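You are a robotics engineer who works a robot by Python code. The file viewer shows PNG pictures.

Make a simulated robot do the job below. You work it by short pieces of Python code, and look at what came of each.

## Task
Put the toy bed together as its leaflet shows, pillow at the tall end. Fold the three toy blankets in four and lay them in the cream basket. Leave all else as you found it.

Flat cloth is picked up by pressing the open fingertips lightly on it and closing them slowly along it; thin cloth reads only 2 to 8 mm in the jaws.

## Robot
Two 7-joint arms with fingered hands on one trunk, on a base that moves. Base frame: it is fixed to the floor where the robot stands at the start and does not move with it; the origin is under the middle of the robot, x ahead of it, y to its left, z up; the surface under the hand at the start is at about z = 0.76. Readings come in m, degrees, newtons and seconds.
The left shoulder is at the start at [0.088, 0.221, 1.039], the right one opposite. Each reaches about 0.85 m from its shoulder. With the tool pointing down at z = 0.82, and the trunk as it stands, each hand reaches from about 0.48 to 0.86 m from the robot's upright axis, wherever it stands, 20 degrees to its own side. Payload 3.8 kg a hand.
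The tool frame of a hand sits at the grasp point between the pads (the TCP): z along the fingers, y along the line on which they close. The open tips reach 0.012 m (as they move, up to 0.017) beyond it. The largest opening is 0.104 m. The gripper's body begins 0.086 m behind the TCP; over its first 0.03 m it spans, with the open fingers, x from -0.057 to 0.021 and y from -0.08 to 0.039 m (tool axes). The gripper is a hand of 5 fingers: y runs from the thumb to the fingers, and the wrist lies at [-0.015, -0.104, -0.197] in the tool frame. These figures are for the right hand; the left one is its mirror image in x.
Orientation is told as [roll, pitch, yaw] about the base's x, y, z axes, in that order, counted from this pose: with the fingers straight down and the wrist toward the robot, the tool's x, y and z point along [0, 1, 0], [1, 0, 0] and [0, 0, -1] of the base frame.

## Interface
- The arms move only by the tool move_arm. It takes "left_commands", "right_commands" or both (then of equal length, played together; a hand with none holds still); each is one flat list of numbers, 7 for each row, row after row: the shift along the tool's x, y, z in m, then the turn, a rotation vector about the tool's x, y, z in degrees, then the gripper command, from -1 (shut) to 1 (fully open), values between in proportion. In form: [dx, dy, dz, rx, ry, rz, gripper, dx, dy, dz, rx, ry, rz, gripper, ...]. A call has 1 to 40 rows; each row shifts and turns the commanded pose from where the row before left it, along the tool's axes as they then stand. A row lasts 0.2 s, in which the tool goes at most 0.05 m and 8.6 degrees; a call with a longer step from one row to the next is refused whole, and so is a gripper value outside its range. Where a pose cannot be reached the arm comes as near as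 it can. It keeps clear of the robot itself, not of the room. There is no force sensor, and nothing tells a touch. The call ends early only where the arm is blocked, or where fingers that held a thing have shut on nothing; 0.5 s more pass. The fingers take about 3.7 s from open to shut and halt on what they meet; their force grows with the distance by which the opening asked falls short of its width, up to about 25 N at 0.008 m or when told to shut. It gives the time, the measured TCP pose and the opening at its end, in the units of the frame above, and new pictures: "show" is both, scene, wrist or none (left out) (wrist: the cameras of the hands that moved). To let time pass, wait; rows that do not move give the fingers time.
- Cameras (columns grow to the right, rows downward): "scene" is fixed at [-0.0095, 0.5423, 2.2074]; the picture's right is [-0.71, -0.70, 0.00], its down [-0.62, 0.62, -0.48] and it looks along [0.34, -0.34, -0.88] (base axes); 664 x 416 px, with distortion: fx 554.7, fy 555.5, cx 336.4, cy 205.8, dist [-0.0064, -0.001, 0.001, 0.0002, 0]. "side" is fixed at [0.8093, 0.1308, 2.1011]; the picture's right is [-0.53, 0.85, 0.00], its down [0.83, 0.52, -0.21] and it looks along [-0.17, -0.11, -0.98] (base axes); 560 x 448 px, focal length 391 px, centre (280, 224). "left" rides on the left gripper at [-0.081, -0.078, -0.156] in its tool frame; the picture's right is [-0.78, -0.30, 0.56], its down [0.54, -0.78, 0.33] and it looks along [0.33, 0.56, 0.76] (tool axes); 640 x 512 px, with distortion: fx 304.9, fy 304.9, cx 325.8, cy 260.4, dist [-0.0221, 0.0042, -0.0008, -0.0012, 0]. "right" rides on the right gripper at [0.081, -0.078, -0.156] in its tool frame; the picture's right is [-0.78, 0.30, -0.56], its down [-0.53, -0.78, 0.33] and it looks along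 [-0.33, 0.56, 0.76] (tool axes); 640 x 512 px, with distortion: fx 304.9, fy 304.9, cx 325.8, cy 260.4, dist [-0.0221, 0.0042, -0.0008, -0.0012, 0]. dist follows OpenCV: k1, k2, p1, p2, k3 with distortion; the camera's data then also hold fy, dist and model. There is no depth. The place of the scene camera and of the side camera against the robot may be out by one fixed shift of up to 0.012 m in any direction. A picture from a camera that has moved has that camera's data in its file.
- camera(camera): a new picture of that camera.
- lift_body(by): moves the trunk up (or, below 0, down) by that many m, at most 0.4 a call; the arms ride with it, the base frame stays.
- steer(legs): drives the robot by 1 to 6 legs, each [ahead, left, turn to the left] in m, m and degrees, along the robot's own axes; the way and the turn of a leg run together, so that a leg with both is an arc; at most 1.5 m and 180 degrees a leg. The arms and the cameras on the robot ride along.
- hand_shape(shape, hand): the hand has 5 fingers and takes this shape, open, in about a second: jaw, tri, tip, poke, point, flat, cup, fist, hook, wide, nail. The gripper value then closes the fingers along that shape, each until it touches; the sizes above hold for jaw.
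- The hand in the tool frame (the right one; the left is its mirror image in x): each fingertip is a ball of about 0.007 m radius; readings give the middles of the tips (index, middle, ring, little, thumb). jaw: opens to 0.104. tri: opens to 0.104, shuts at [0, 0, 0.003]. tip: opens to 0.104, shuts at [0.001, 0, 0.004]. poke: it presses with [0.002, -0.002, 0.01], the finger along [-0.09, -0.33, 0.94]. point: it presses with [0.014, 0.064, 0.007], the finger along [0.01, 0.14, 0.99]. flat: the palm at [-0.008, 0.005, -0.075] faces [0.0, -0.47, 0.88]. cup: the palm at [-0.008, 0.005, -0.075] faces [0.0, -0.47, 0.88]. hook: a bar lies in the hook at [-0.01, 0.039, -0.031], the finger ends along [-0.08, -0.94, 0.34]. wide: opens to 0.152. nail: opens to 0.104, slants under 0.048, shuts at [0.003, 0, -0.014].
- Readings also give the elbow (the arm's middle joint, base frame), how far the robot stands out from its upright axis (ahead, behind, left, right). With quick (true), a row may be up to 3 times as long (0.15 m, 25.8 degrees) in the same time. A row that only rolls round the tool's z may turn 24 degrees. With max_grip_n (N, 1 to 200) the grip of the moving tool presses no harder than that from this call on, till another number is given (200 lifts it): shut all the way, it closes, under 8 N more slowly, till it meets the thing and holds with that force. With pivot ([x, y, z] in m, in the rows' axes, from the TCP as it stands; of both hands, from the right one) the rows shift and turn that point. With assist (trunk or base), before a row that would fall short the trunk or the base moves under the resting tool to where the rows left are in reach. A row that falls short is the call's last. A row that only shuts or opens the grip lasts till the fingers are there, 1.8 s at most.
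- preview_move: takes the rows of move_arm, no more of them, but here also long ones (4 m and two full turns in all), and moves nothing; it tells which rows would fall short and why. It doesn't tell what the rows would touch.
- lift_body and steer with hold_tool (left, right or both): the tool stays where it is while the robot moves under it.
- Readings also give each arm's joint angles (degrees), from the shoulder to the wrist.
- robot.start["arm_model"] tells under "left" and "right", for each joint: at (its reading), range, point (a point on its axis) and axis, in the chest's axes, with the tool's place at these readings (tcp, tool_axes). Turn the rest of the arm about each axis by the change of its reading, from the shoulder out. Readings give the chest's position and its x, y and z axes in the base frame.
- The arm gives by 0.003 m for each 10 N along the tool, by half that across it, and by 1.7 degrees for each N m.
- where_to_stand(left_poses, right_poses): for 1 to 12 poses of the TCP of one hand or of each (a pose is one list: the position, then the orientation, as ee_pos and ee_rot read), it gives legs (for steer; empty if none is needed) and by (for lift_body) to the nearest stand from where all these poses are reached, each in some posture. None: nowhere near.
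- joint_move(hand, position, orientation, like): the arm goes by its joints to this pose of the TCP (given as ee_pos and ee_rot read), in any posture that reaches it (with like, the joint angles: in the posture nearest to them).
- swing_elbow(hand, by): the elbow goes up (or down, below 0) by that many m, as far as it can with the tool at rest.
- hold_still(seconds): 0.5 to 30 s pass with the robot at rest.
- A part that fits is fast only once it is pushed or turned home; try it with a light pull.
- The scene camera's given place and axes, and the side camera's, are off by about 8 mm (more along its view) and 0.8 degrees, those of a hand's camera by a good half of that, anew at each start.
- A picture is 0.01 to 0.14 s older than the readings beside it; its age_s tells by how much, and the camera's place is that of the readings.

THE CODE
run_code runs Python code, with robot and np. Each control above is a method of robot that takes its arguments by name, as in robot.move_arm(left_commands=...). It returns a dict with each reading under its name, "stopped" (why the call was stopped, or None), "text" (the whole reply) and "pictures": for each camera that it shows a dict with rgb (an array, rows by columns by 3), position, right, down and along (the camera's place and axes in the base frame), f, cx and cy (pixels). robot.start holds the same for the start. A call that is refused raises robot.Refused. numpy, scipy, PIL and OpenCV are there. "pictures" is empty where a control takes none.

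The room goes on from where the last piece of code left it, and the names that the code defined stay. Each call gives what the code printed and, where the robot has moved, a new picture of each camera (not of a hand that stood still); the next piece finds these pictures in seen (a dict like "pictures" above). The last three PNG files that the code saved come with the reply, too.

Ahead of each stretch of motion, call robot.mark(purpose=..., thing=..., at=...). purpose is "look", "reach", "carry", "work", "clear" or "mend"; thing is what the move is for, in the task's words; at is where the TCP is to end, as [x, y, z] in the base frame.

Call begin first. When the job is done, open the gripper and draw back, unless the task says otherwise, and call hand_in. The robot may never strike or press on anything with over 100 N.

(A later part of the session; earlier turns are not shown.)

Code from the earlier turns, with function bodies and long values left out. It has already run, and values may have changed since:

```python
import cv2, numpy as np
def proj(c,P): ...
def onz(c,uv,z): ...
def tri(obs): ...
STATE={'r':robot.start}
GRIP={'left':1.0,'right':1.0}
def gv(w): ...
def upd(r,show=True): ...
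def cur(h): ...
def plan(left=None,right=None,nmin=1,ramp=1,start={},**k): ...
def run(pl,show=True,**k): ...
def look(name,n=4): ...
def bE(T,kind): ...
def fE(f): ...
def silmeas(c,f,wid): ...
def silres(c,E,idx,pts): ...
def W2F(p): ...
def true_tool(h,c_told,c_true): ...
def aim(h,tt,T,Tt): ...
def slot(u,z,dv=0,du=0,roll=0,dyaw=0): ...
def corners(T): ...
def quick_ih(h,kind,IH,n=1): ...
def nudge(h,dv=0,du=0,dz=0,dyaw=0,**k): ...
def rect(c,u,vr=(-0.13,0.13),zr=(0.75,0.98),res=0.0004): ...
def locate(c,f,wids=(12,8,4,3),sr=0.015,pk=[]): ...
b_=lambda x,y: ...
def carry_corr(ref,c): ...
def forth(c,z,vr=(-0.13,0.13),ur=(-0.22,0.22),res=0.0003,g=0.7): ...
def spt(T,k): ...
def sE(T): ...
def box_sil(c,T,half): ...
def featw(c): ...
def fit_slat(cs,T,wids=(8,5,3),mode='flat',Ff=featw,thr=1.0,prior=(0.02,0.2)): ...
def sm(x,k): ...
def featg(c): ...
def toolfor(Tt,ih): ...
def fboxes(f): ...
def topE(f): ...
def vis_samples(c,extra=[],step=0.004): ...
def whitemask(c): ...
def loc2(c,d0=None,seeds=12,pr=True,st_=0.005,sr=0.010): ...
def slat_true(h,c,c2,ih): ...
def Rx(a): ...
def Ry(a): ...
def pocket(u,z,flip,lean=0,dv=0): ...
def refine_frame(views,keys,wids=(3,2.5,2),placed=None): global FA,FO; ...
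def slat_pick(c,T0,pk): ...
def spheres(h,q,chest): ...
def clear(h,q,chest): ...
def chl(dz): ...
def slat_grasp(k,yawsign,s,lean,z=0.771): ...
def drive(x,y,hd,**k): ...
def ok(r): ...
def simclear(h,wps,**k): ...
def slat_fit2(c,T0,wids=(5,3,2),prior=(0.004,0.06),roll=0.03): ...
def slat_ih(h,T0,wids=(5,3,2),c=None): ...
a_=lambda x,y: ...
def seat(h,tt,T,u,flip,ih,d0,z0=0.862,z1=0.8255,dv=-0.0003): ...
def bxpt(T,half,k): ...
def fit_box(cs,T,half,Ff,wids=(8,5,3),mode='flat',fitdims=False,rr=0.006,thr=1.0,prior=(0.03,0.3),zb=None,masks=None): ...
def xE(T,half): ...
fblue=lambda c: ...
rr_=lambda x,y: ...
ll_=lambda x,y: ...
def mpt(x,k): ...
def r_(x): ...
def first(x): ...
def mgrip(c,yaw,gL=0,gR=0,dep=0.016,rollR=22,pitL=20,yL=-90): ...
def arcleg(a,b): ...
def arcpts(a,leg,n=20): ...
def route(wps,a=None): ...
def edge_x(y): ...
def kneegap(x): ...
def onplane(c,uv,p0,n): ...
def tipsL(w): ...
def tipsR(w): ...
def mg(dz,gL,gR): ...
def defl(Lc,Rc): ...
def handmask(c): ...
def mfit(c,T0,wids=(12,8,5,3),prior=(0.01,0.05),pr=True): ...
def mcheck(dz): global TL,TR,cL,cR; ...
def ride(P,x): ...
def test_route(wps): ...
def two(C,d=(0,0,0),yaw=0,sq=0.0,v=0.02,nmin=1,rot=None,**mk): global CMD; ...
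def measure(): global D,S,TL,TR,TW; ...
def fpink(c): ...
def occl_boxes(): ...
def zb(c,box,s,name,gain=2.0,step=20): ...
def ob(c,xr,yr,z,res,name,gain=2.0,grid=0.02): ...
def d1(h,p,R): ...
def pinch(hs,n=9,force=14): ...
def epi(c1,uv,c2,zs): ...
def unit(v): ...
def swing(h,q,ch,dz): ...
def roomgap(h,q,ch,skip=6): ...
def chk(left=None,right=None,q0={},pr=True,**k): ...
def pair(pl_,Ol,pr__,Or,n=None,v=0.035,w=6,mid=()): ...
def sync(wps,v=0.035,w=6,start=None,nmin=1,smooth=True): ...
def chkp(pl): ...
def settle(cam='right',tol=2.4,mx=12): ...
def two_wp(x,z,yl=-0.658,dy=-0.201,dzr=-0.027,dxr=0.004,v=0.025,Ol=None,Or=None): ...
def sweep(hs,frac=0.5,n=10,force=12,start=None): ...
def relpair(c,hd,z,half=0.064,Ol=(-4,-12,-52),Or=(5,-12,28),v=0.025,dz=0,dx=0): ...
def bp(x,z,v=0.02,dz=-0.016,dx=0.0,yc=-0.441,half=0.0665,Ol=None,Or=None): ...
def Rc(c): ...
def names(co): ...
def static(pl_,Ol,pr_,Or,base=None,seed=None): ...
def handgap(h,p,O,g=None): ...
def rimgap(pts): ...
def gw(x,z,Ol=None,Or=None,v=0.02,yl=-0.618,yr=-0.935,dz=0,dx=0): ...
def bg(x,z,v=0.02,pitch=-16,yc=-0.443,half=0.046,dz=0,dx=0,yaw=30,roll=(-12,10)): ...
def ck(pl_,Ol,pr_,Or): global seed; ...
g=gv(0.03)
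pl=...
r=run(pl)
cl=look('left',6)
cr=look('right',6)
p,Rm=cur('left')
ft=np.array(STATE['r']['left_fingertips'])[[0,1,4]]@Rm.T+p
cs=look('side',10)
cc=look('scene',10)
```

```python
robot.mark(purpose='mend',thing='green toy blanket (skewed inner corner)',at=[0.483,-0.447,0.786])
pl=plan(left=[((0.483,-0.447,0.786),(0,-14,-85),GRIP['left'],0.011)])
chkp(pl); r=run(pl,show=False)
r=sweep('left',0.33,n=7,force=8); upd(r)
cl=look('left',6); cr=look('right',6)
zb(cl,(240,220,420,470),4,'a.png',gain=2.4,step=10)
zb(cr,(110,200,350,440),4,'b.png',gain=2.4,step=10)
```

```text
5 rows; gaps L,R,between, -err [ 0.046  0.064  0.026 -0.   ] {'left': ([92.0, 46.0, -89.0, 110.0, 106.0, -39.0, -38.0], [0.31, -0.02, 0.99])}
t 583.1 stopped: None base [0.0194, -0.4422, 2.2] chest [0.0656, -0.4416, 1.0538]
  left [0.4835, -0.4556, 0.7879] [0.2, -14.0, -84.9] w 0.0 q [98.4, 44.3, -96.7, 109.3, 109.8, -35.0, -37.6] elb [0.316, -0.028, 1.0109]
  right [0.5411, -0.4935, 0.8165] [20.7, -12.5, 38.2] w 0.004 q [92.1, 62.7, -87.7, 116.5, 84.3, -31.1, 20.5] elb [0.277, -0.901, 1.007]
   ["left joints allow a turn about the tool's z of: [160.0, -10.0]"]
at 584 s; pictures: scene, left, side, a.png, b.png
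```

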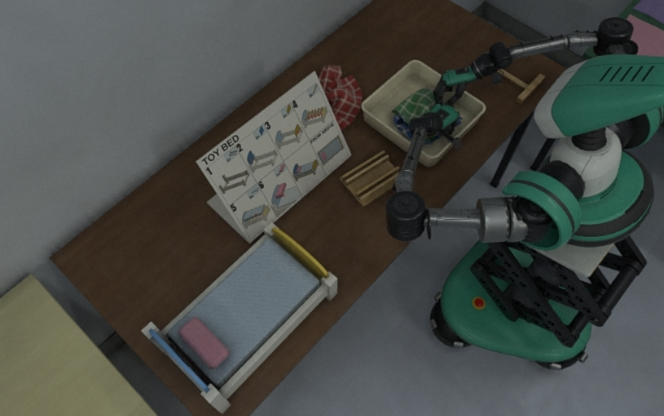

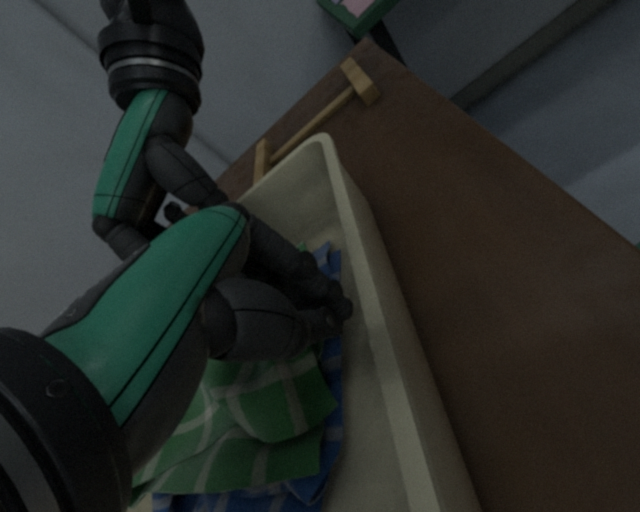

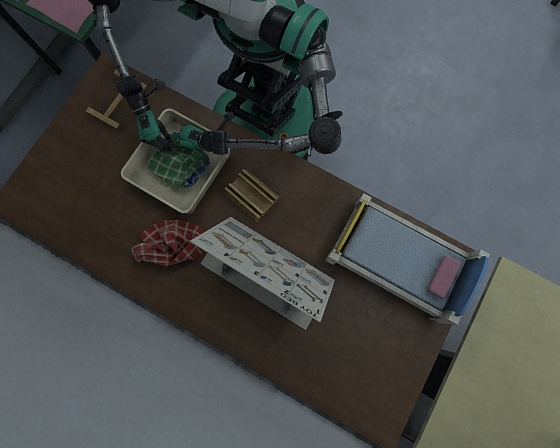

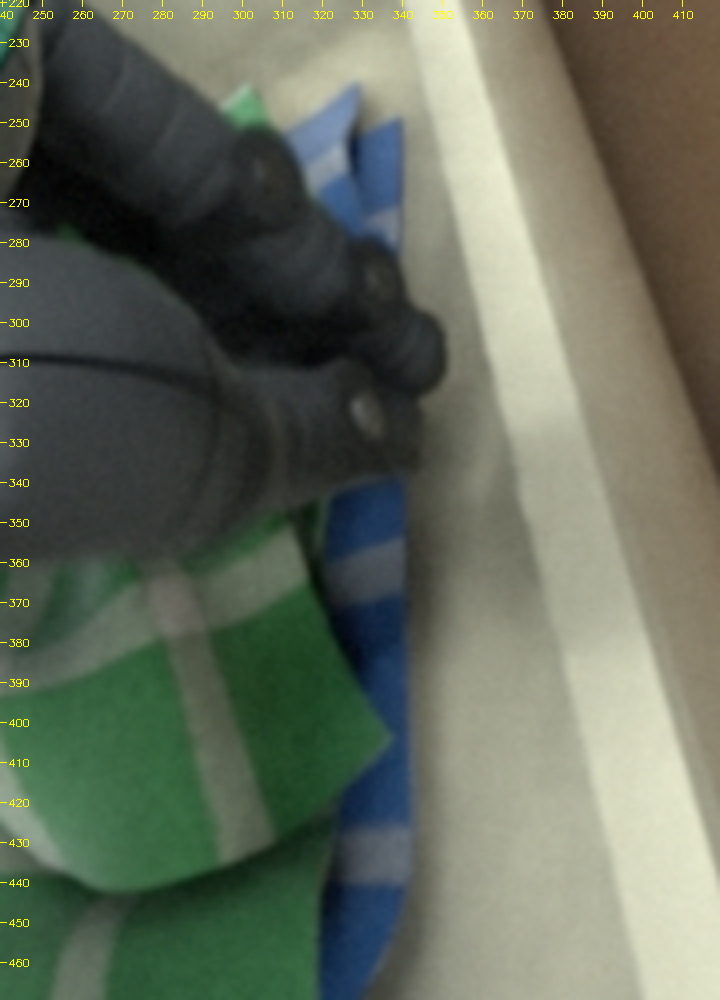

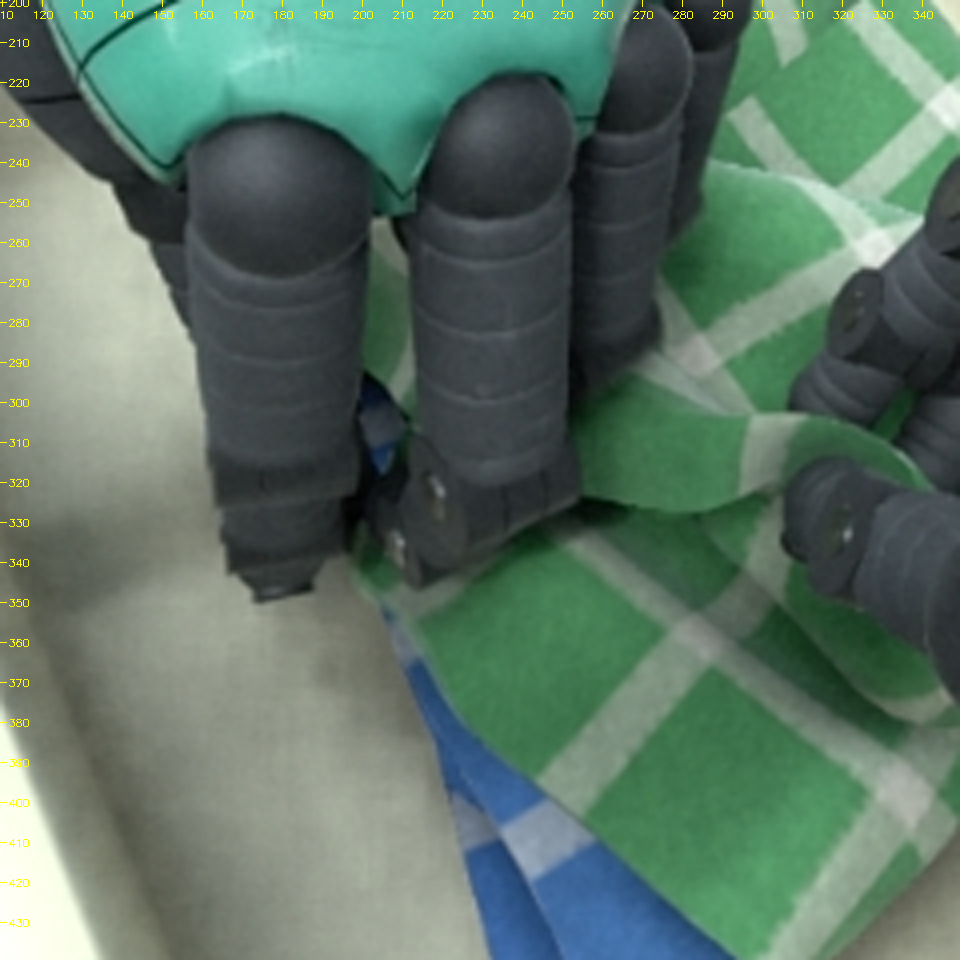

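```python
robot.mark(purpose='mend',thing='green toy blanket (skewed inner corner)',at=[0.487,-0.39,0.806])
pl=plan(left=[((0.484,-0.436,0.799),(0,-13,-85),-1,0.008)])
r=run(pl)
cl=look('left',6); cr=look('right',6)
zb(cl,(240,220,420,470),4,'a.png',gain=2.4,step=10)
zb(cr,(110,200,380,490),3.4,'b.png',gain=2.4,step=10)
```

```text
t 584.9 stopped: None base [0.0195, -0.4422, 2.2] chest [0.0656, -0.4416, 1.0538]
  left [0.4845, -0.4362, 0.7998] [-0.1, -12.9, -85.3] w 0.0 q [99.1, 47.1, -95.0, 110.2, 111.8, -38.7, -39.3] elb [0.307, -0.0181, 1.0158]
  right [0.5411, -0.4935, 0.8165] [20.7, -12.5, 38.2] w 0.004 q [92.1, 62.7, -87.7, 116.4, 84.3, -31.1, 20.5] elb [0.277, -0.901, 1.007]
   ["left joints allow a turn about the tool's z of: [160.0, -10.0]"]
at 585 s; pictures: scene, left, side, a.png, b.png
```

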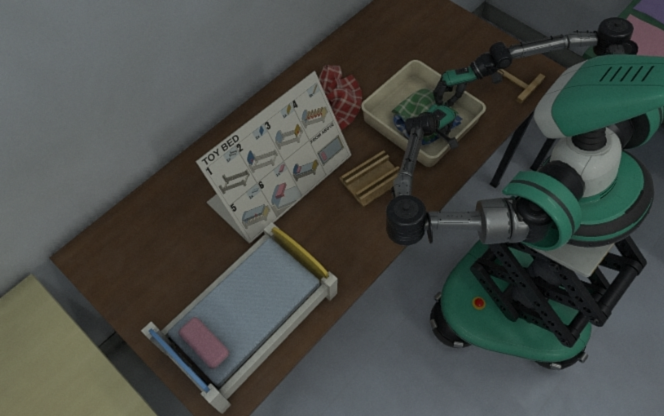

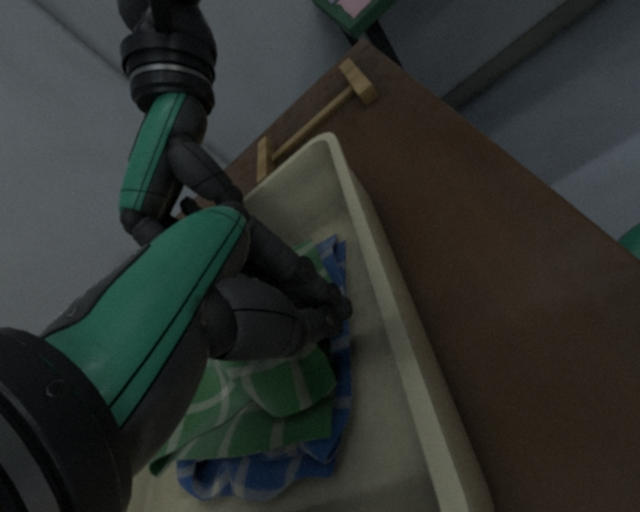

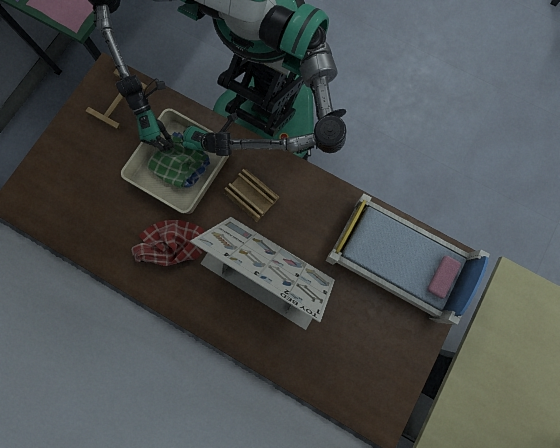

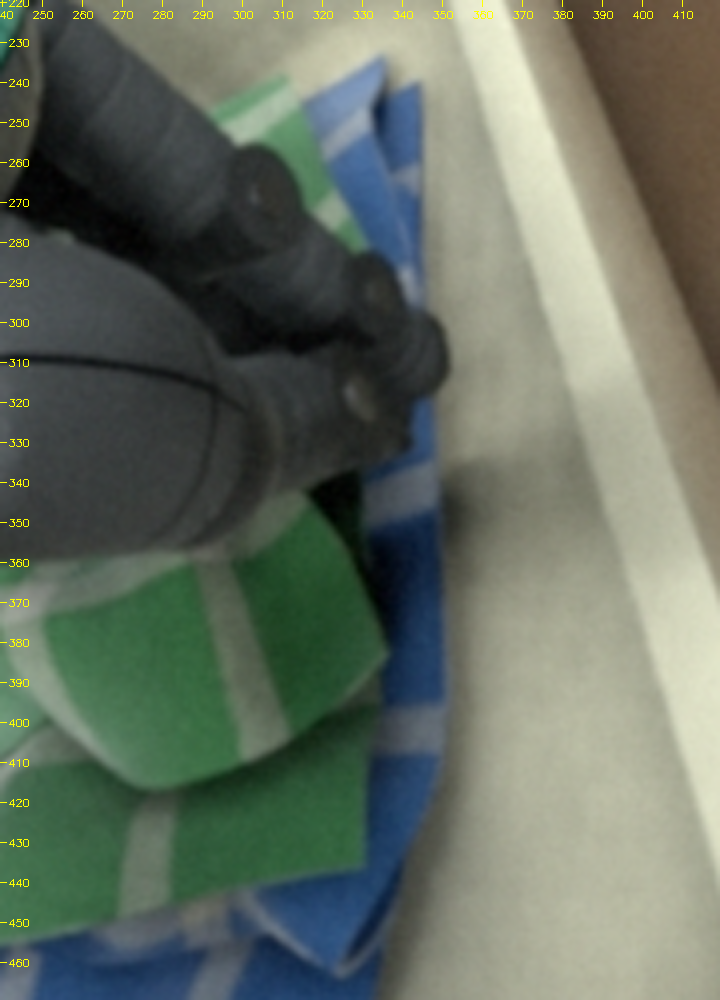

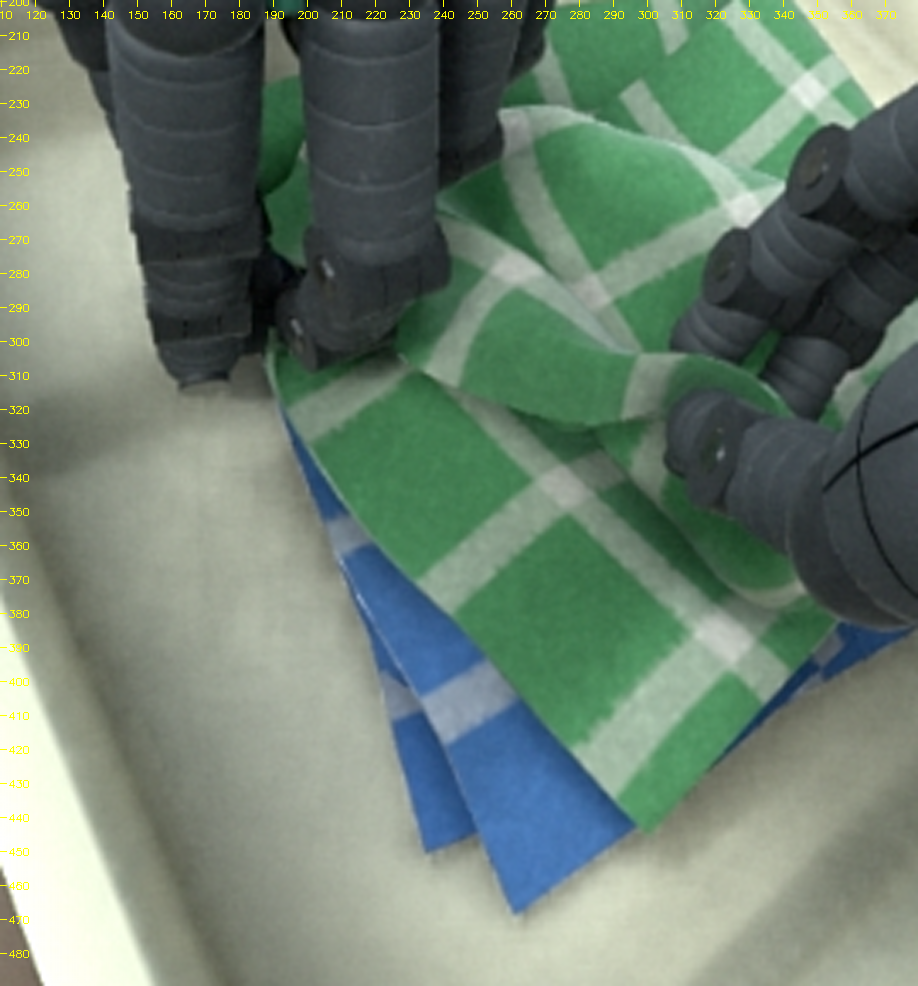

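```python
pl=plan(left=[((0.489,-0.398,0.806),(0,-9,-85),-1,0.009)])
r=run(pl)
cl=look('left',6); cr=look('right',6); cs=look('side',8)
zb(cl,(140,200,420,500),3.2,'a.png',gain=2.4,step=10)
zb(cr,(90,150,400,490),3,'b.png',gain=2.4,step=10)
ob(cs,(0.42,0.76),(-0.60,-0.29),0.79,0.0004,'c.png',gain=2.0)
```

```text
t 586.5 stopped: None base [0.0195, -0.4422, 2.2] chest [0.0663, -0.4416, 1.0522]
  left [0.4882, -0.3972, 0.8055] [-0.2, -9.1, -84.7] w 0.0 q [102.5, 51.4, -95.9, 111.0, 113.3, -43.7, -40.4] elb [0.2941, -0.0019, 1.0271]
  right [0.5411, -0.4936, 0.8164] [20.7, -12.5, 38.2] w 0.004 q [92.4, 62.8, -87.6, 116.7, 84.3, -31.3, 20.6] elb [0.2772, -0.901, 1.006]
   ["left joints allow a turn about the tool's z of: [160.0, -180.0]"]
at 587 s; pictures: scene, left, side, a.png, b.png, c.png
```

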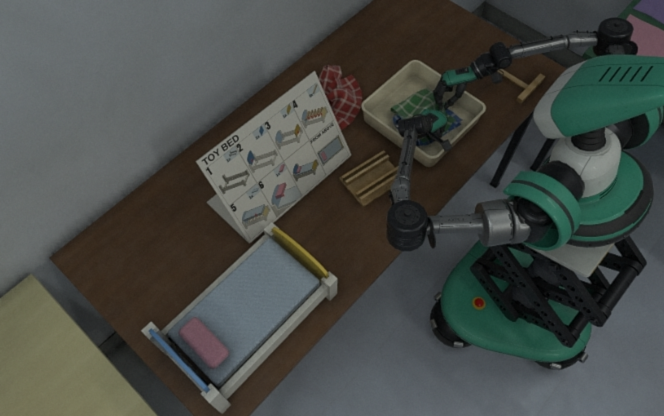

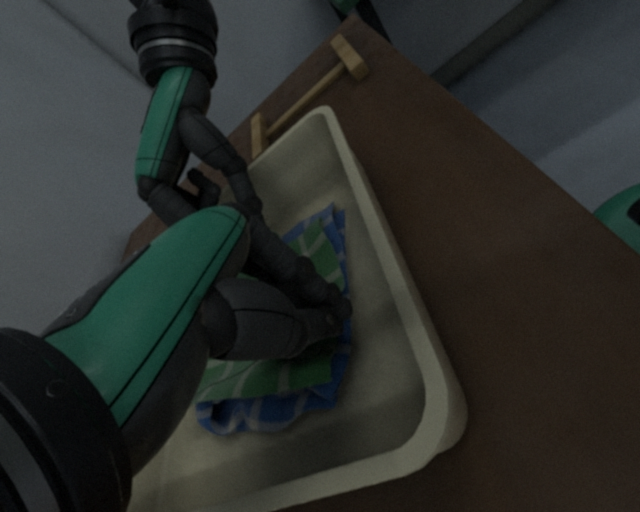

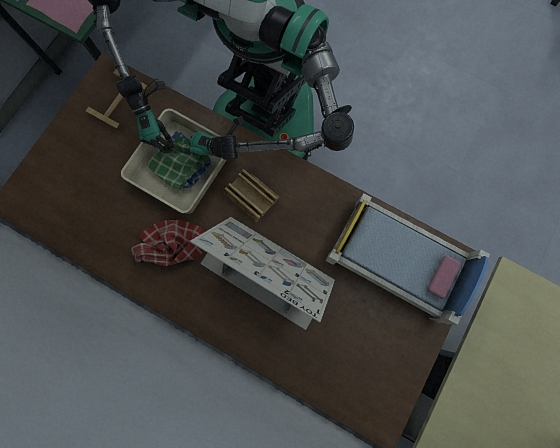

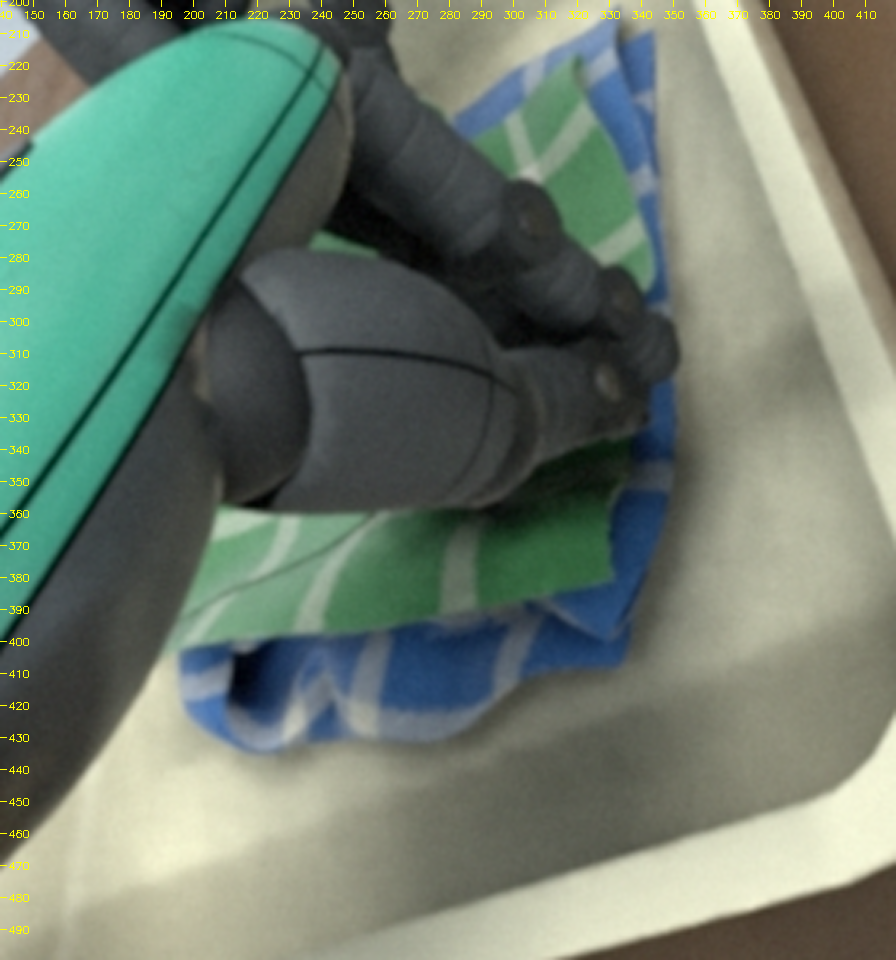

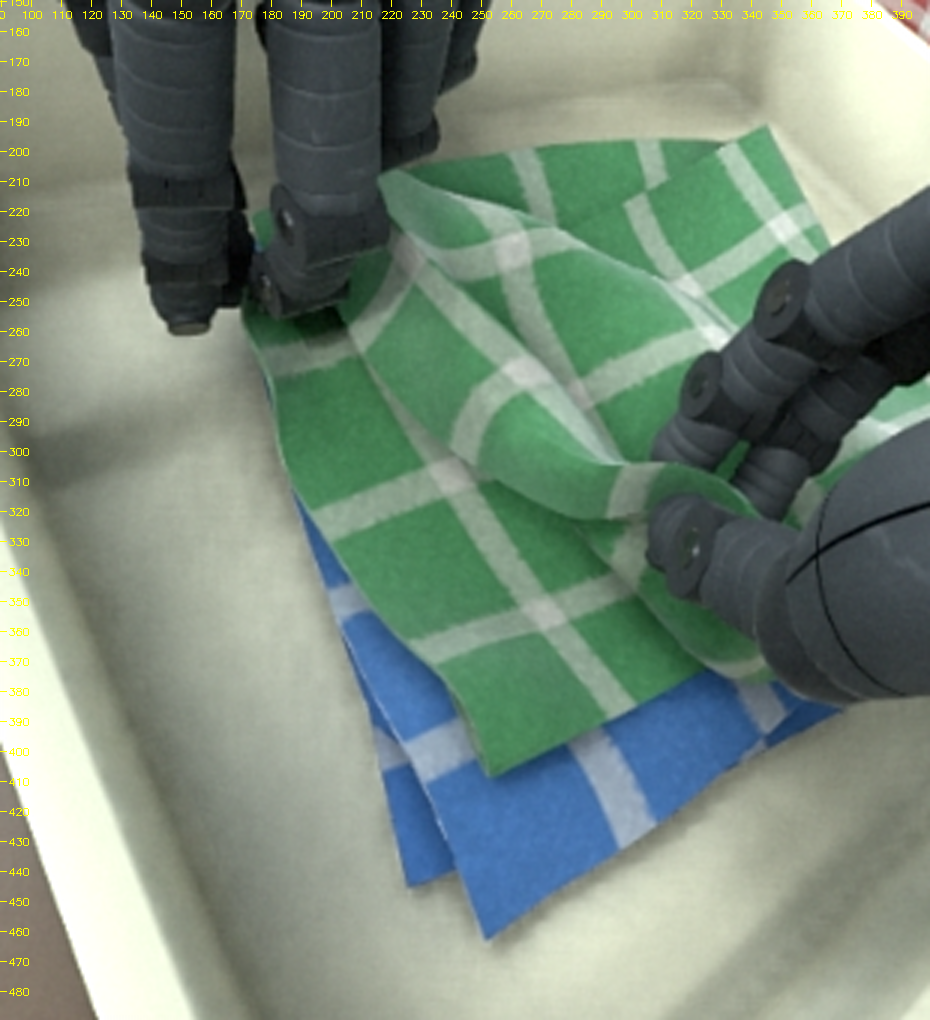

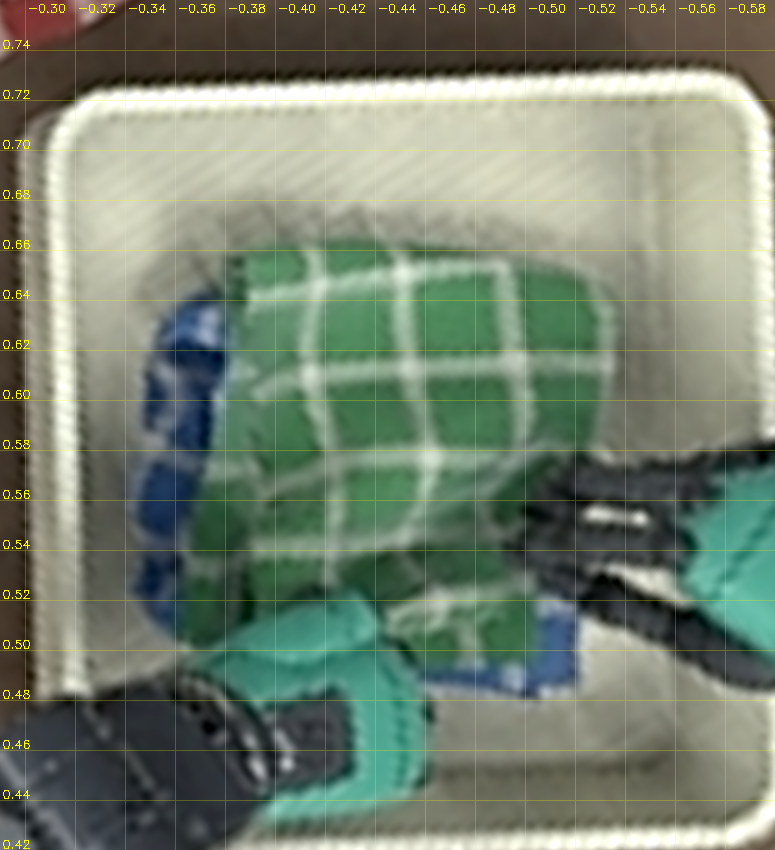

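```python
robot.mark(purpose='clear',thing='green toy blanket',at=[0.49,-0.36,0.90])
g=gv(0.02)
r=robot.move_arm(left_commands=[0,-0.004,0,0,0,0,g]); GRIP['left']=g; upd(r,False)
robot.mark(purpose='work',thing='green toy blanket (second fold, in the basket)',at=[0.518,-0.488,0.803])
pl=sync([((0.481,-0.392,0.832),(0,-8,-83),(0.536,-0.493,0.817),(19,-12,37),0.015),
         ((0.485,-0.365,0.885),(-6,-12,-62),(0.514,-0.489,0.815),(13,-13,32),0.022),
         ((0.49,-0.35,0.905),(-8,-14,-50),(0.519,-0.488,0.803),(12,-14,32),0.012)],w=6)
chkp(pl); print(min(rimgap(handgap('left',a[0],a[1])) for a in pl['left']),min(rimgap(handgap('right',a[0],a[1])) for a in pl['right']))
r=run(pl)
cl=look('left',6); cr=look('right',6); cs=look('side',8)
zb(cl,(200,200,560,512),2.7,'a.png',gain=2.4,step=20)
zb(cr,(90,150,400,490),3,'b.png',gain=2.4,step=10)
ob(cs,(0.42,0.76),(-0.60,-0.29),0.79,0.0004,'c.png',gain=2.0)
```

```text
9 rows; gaps L,R,between, -err [ 0.073  0.056  0.064 -0.   ] {'left': ([105.0, 69.0, -84.0, 127.0, 95.0, -43.0, 7.0], [0.22, 0.05, 1.04]), 'right': ([85.0, 63.0, -83.0, 128.0, 47.0, -40.0, 52.0], [0.27, -0.9, 0.99])}
hand distance [0.1145 0.174  0.174 ]
0.028174410398292108 0.018423353846602906
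t 589.7 stopped: None base [0.0195, -0.4422, 2.2] chest [0.0659, -0.4416, 1.0533]
  left [0.4901, -0.352, 0.9056] [-7.9, -13.9, -49.8] w 0.0205 q [115.9, 68.1, -96.3, 126.8, 96.9, -38.9, 7.5] elb [0.2209, 0.045, 1.064]
  right [0.5195, -0.4882, 0.8027] [12.0, -13.7, 32.1] w 0.004 q [90.1, 63.2, -88.8, 128.0, 47.0, -38.7, 53.7] elb [0.2731, -0.9031, 1.001]
   ["left joints allow a turn about the tool's z of: [180.0, -150.0]", "right joints allow a turn about the tool's z of: [130.0, -10.0]"]
at 590 s; pictures: scene, right, left, side, a.png, b.png, c.png
```

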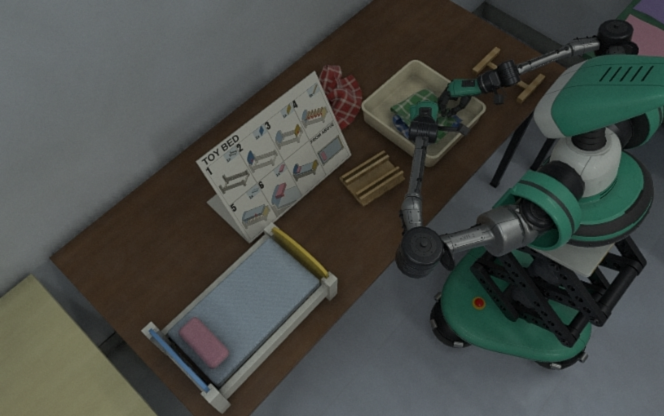

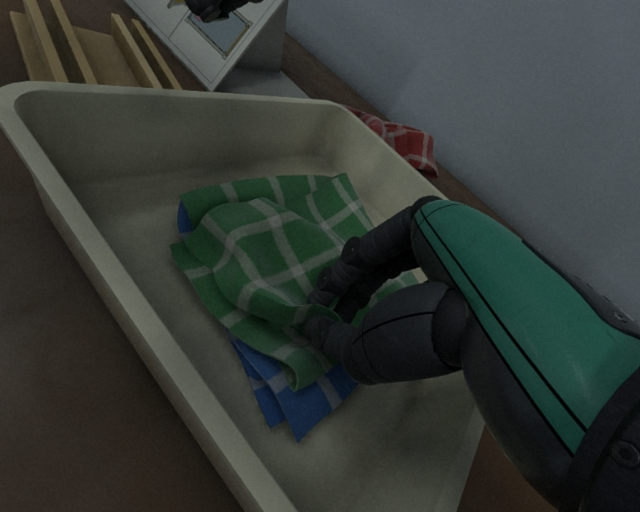

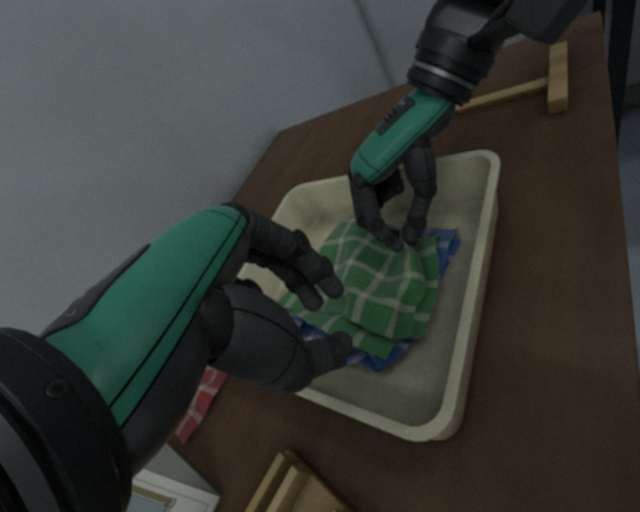

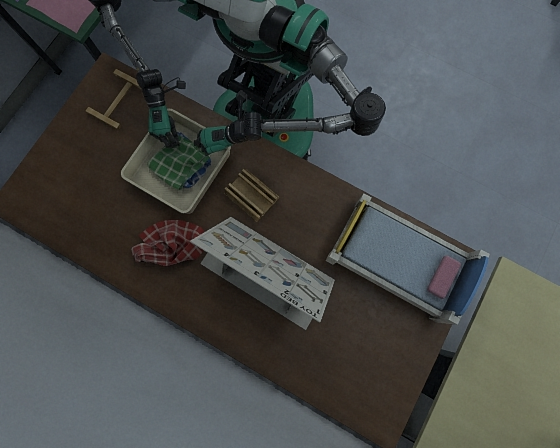

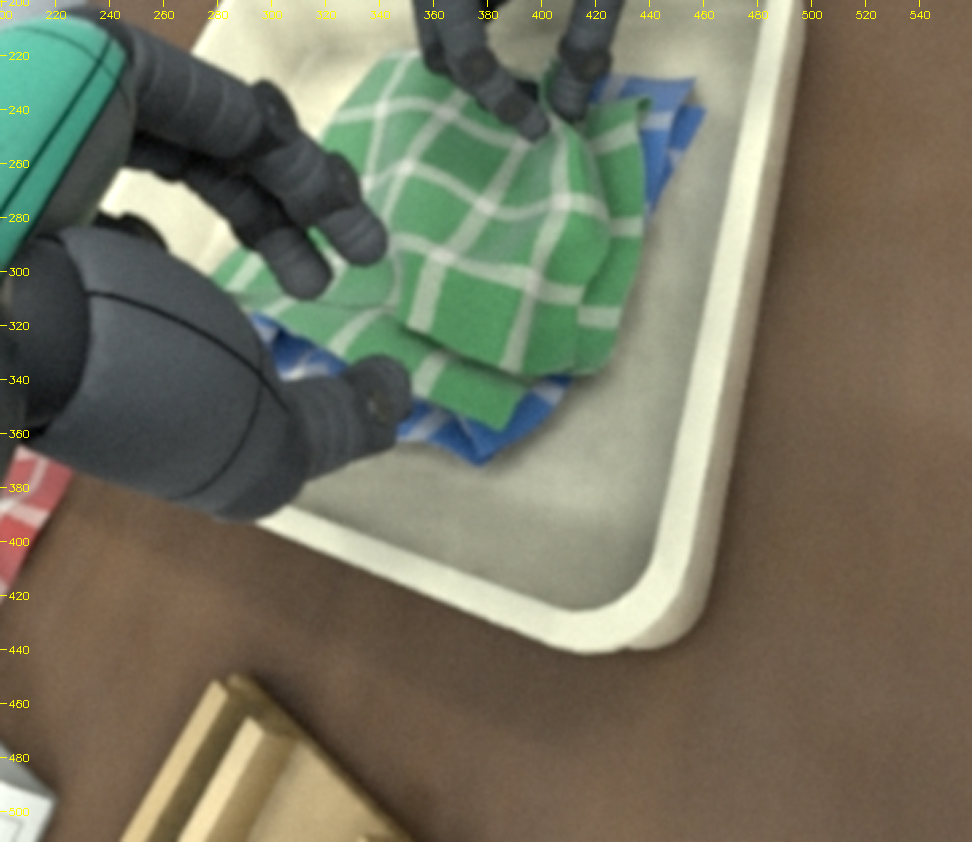

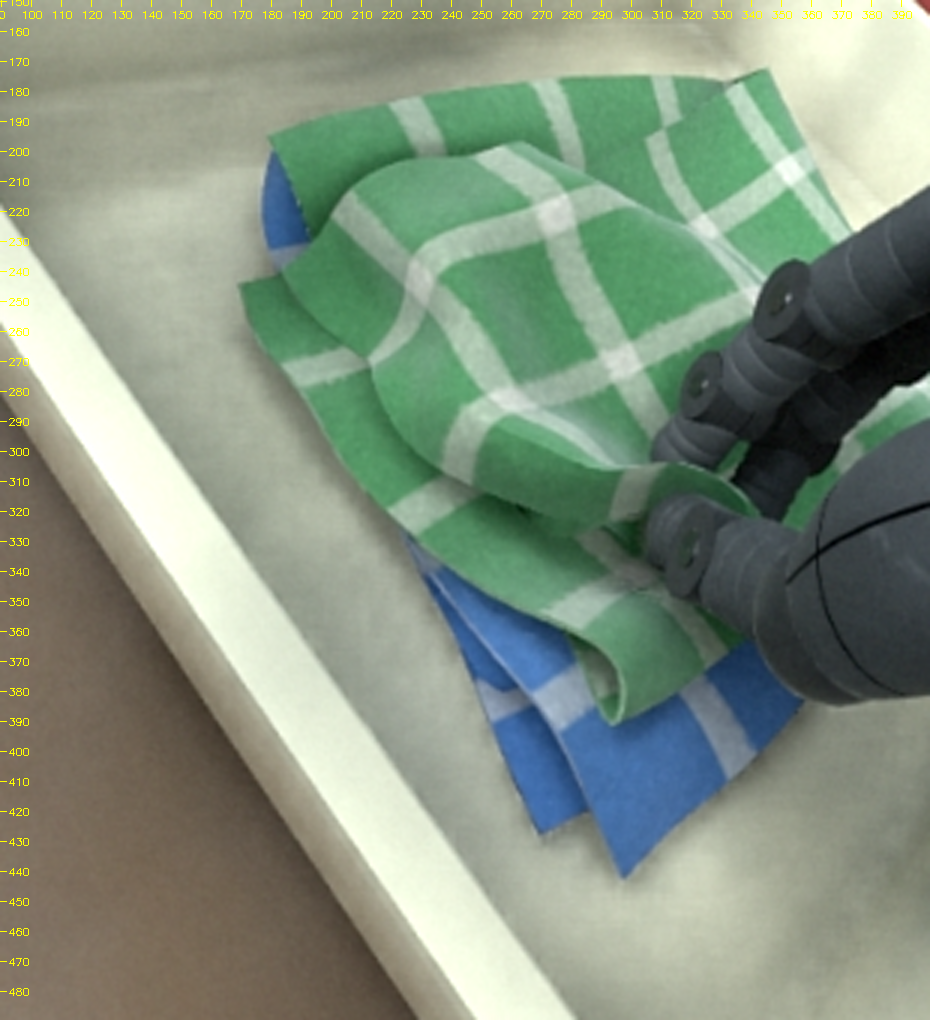

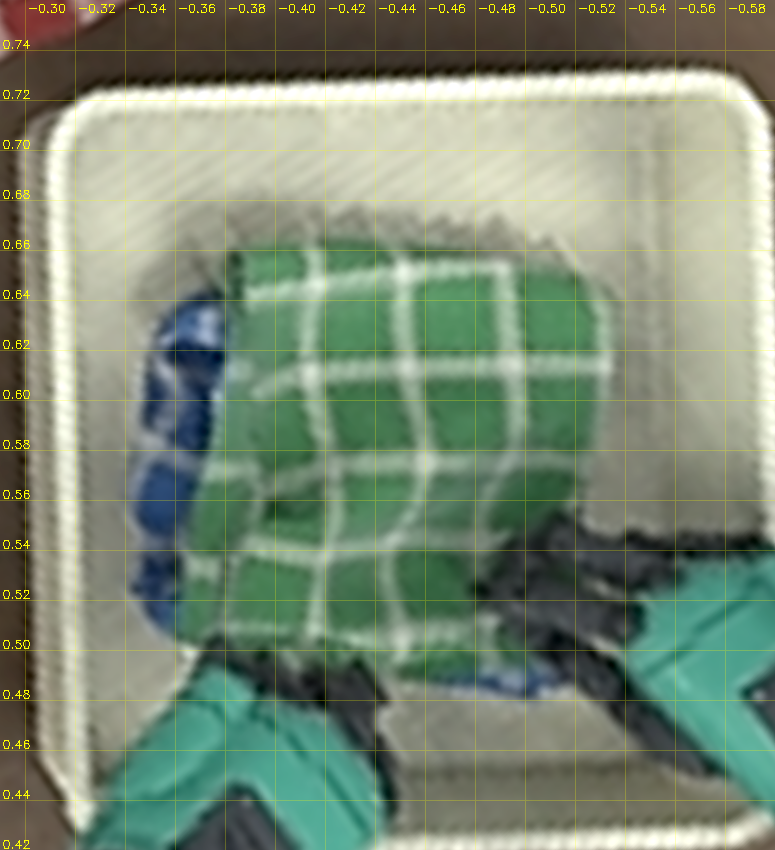

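```python
cs=look('side',12); cc=look('scene',12)
ob(cs,(0.70,0.98),(-0.47,-0.15),0.768,0.00035,'a.png',gain=2.0)
ob(cc,(0.70,0.98),(-0.47,-0.15),0.768,0.00035,'b.png',gain=2.4)
zb(cs,(120,205,220,280),9,'c.png',gain=2.0,step=10)
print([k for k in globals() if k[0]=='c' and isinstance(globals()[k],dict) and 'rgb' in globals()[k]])
```

```text
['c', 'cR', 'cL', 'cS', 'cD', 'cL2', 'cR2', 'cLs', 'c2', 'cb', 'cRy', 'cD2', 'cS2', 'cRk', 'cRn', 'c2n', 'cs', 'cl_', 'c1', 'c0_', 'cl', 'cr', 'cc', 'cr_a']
at 590 s; pictures: a.png, b.png, c.png
```

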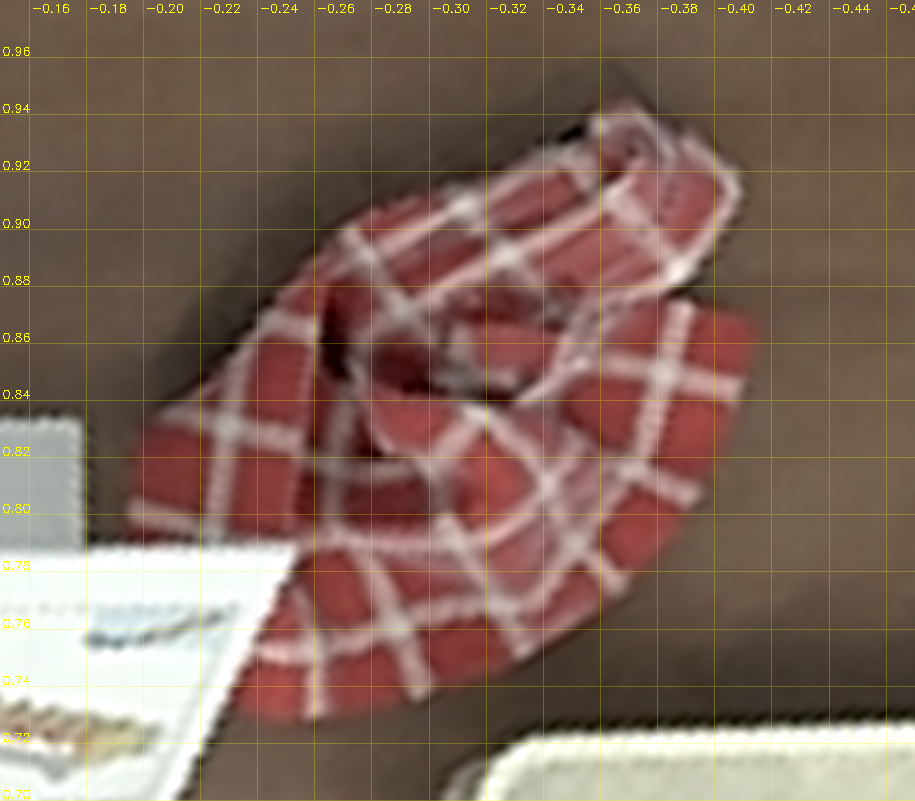

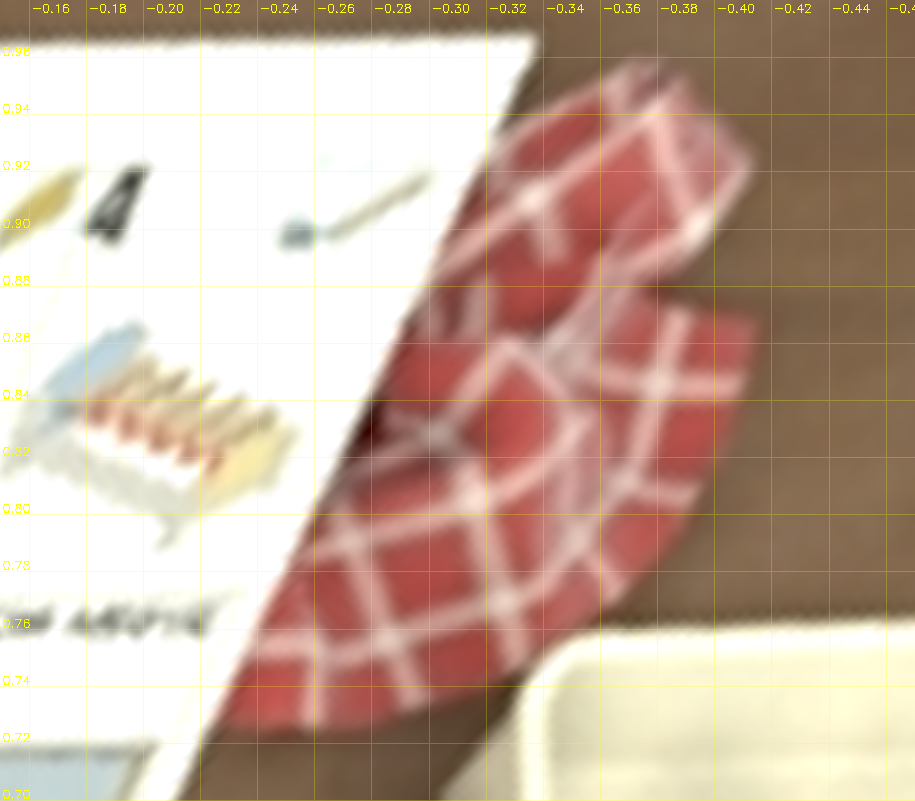

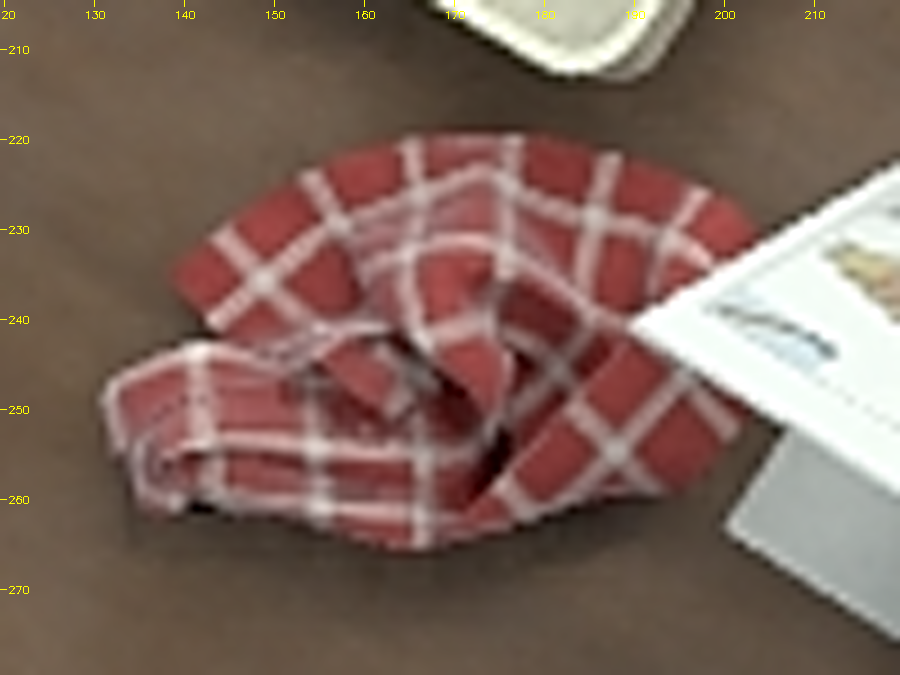

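```python
FS=(0.178,-0.528,-15.4)
seed={h:STATE['r'][h+'_joint angles'] for h in('left','right')}
Lw=(0.62,-0.33,0.96); OLw=(-8,-14,-40)
for pr_,Or in[((0.82,-0.42,0.88),(4,-8,66)),((0.847,-0.403,0.768),(4,0,74)),((0.88,-0.55,0.785),(4,-5,50)),((0.90,-0.70,0.785),(4,-8,30)),((0.88,-0.80,0.785),(4,-8,20))]:
    Q=static(Lw,list(OLw),pr_,list(Or),base=FS,seed=seed); seed=Q
b0=np.array(FS); now=np.array(STATE['r']['robot x, y, heading'])
print(ride(np.array([Lw,(0.81,-0.43,0.90)]),now))
legs,pts=route([FS]); print(legs)
```

```text
gapL 0.189 gapR 0.155 between 0.117 (np.int64(-2), np.int64(-6)) [0.    0.008] [125. 123. -86. 141. 111. -61.  -4.] [107. -21. -90.  27. 123. -55. -42.]
gapL 0.190 gapR 0.058 between 0.127 (np.int64(-2), np.int64(-6)) [0.    0.051] [125. 123. -86. 141. 112. -61.  -5.] [ 96. -21. -90.  29. 112. -50. -49.]
gapL 0.191 gapR 0.081 between 0.223 (np.int64(-2), np.int64(-6)) [0.    0.008] [124. 123. -85. 141. 112. -60.  -5.] [ 97. -19. -77.  11. 105. -53. -46.]
gapL 0.192 gapR 0.086 between 0.342 (np.int64(-2), np.int64(-6)) [0.    0.009] [123. 123. -85. 141. 112. -60.  -5.] [ 98. -11. -75.   4. 106. -51. -44.]
gapL 0.193 gapR 0.086 between 0.405 (np.int64(-2), np.int64(-20)) [0.    0.024] [123. 123. -85. 141. 112. -60.  -5.] [ 98.  -2. -75.   4. 106. -53. -42.]
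[[ 0.38094104 -0.11982076  0.96      ]
 [ 0.59228425 -0.15768954  0.9       ]]
[[0.1679708056407993, -0.06727804317828377, -17.6]]
at 590 s; pictures: none, as the robot has not moved
```

```python
seed0={h:STATE['r'][h+'_joint angles'] for h in('left','right')}
for S in[(0.16,-0.42,8),(0.15,-0.40,10),(0.16,-0.38,3),(0.16,-0.44,12)]:
    print(S)
    for pr_,Or in[((0.85,-0.403,0.768),(0,-6,74)),((0.89,-0.47,0.79),(0,-12,60))]:
        Q=static((0.55,-0.20,0.99),[-8,-14,-25],pr_,list(Or),base=S,seed=seed0)
    b0=np.array(S); print('  after drive',ride(np.array([(0.89,-0.47,0.79),(0.55,-0.20,0.99)]),FS).round(3).tolist())
```

```text
(0.16, -0.42, 8)
gapL 0.261 gapR 0.058 between 0.292 (np.int64(-2), np.int64(-6)) [0. 0.] [128.  92. -87. 142.  99. -55.  24.] [ 94.  28. -85.  58. 113. -52. -49.]
gapL 0.261 gapR 0.073 between 0.341 (np.int64(-2), np.int64(-6)) [0. 0.] [128.  92. -87. 142.  99. -55.  24.] [ 94.  37. -83.  61. 113. -44. -43.]
  after drive [[0.828, -0.864, 0.79], [0.623, -0.481, 0.99]]
(0.15, -0.4, 10)
gapL 0.272 gapR 0.058 between 0.292 (np.int64(-2), np.int64(-6)) [0. 0.] [127.  83. -88. 140.  95. -54.  30.] [ 94.  33. -84.  58. 114. -53. -51.]
gapL 0.272 gapR 0.073 between 0.341 (np.int64(-2), np.int64(-6)) [0. 0.] [127.  83. -88. 140.  95. -54.  30.] [ 93.  41. -82.  60. 116. -45. -47.]
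  after drive [[0.816, -0.909, 0.79], [0.625, -0.519, 0.99]]
(0.16, -0.38, 3)
gapL 0.245 gapR 0.058 between 0.289 (np.int64(-2), np.int64(-6)) [0.014 0.   ] [131.  90. -87. 142.  98. -60.  30.] [ 94.  23. -84.  51. 115. -56. -56.]
gapL 0.245 gapR 0.073 between 0.338 (np.int64(-2), np.int64(-6)) [0.014 0.   ] [131.  90. -87. 142.  98. -60.  30.] [ 93.  31. -81.  53. 116. -49. -51.]
  after drive [[0.842, -0.844, 0.79], [0.605, -0.48, 0.99]]
(0.16, -0.44, 12)
gapL 0.273 gapR 0.058 between 0.292 (np.int64(-2), np.int64(-6)) [0. 0.] [126.  87. -88. 138. 101. -54.  19.] [ 94.  33. -86.  63. 112. -49. -45.]
gapL 0.273 gapR 0.073 between 0.341 (np.int64(-2), np.int64(-6)) [0. 0.] [126.  87. -88. 138. 101. -54.  19.] [ 94.  43. -85.  67. 111. -41. -39.]
  after drive [[0.812, -0.891, 0.79], [0.635, -0.494, 0.99]]
at 590 s; pictures: none, as the robot has not moved
```

```python
S1=(0.15,-0.44,5.0)
robot.mark(purpose='clear',thing='green toy blanket',at=[0.53,-0.50,0.87])
g=gv(0.026)
r=robot.move_arm(right_commands=[0,0,0,0,0,0,g]); GRIP['right']=g; upd(r,False)
pl=plan(left=[((0.495,-0.30,0.96),(-8,-14,-38),gv(0.045)),((0.50,-0.25,1.0),(-8,-14,-28),gv(0.045))],
        right=[((0.517,-0.496,0.835),(11,-13,34),g,0.014),((0.54,-0.50,0.885),(8,-10,42),g,0.03),((0.69,-0.462,0.89),(2,-8,64),gv(0.045))])
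chkp(pl); print(min(rimgap(handgap('right',a[0],a[1])) for a in pl['right']))
robot.mark(purpose='reach',thing='red toy blanket',at=[0.82,-0.425,0.89])
r=run(pl,show=False)
legs,pts=route([S1]); r=robot.steer(legs=legs); upd(r)
cl=look('left',6); cr=look('right',6); cs=look('side',8)
ob(cs,(0.42,0.76),(-0.60,-0.29),0.79,0.0004,'a.png',gain=2.0)
ob(cr,(0.70,0.98),(-0.47,-0.15),0.762,0.00035,'b.png',gain=2.2)
ob(cl,(0.70,0.98),(-0.47,-0.15),0.762,0.00035,'c.png',gain=2.2)
```

```text
9 rows; gaps L,R,between, -err [ 0.165  0.057  0.109 -0.   ] {'left': ([118.0, 81.0, -80.0, 128.0, 95.0, -56.0, 23.0], [0.16, 0.07, 1.06]), 'right': ([100.0, 30.0, -76.0, 69.0, 103.0, -59.0, -29.0], [0.38, -0.77, 1.03])}
hand distance [0.1735 0.3052 0.3052]
0.018401993328730142
t 594.9 stopped: None base [0.1491, -0.4412, 4.9] chest [0.1937, -0.4365, 1.053]
  left [0.618, -0.2236, 1.0009] [-8.0, -14.1, -25.2] w 0.0443 q [125.2, 81.4, -87.4, 128.2, 96.0, -54.6, 22.7] elb [0.2579, 0.076, 1.0681]
  right [0.818, -0.4259, 0.8915] [2.1, -8.0, 66.6] w 0.0446 q [101.7, 30.5, -78.4, 69.0, 105.2, -57.8, -28.4] elb [0.528, -0.7538, 1.0299]
at 595 s; pictures: scene, right, left, side, a.png, b.png, c.png
```

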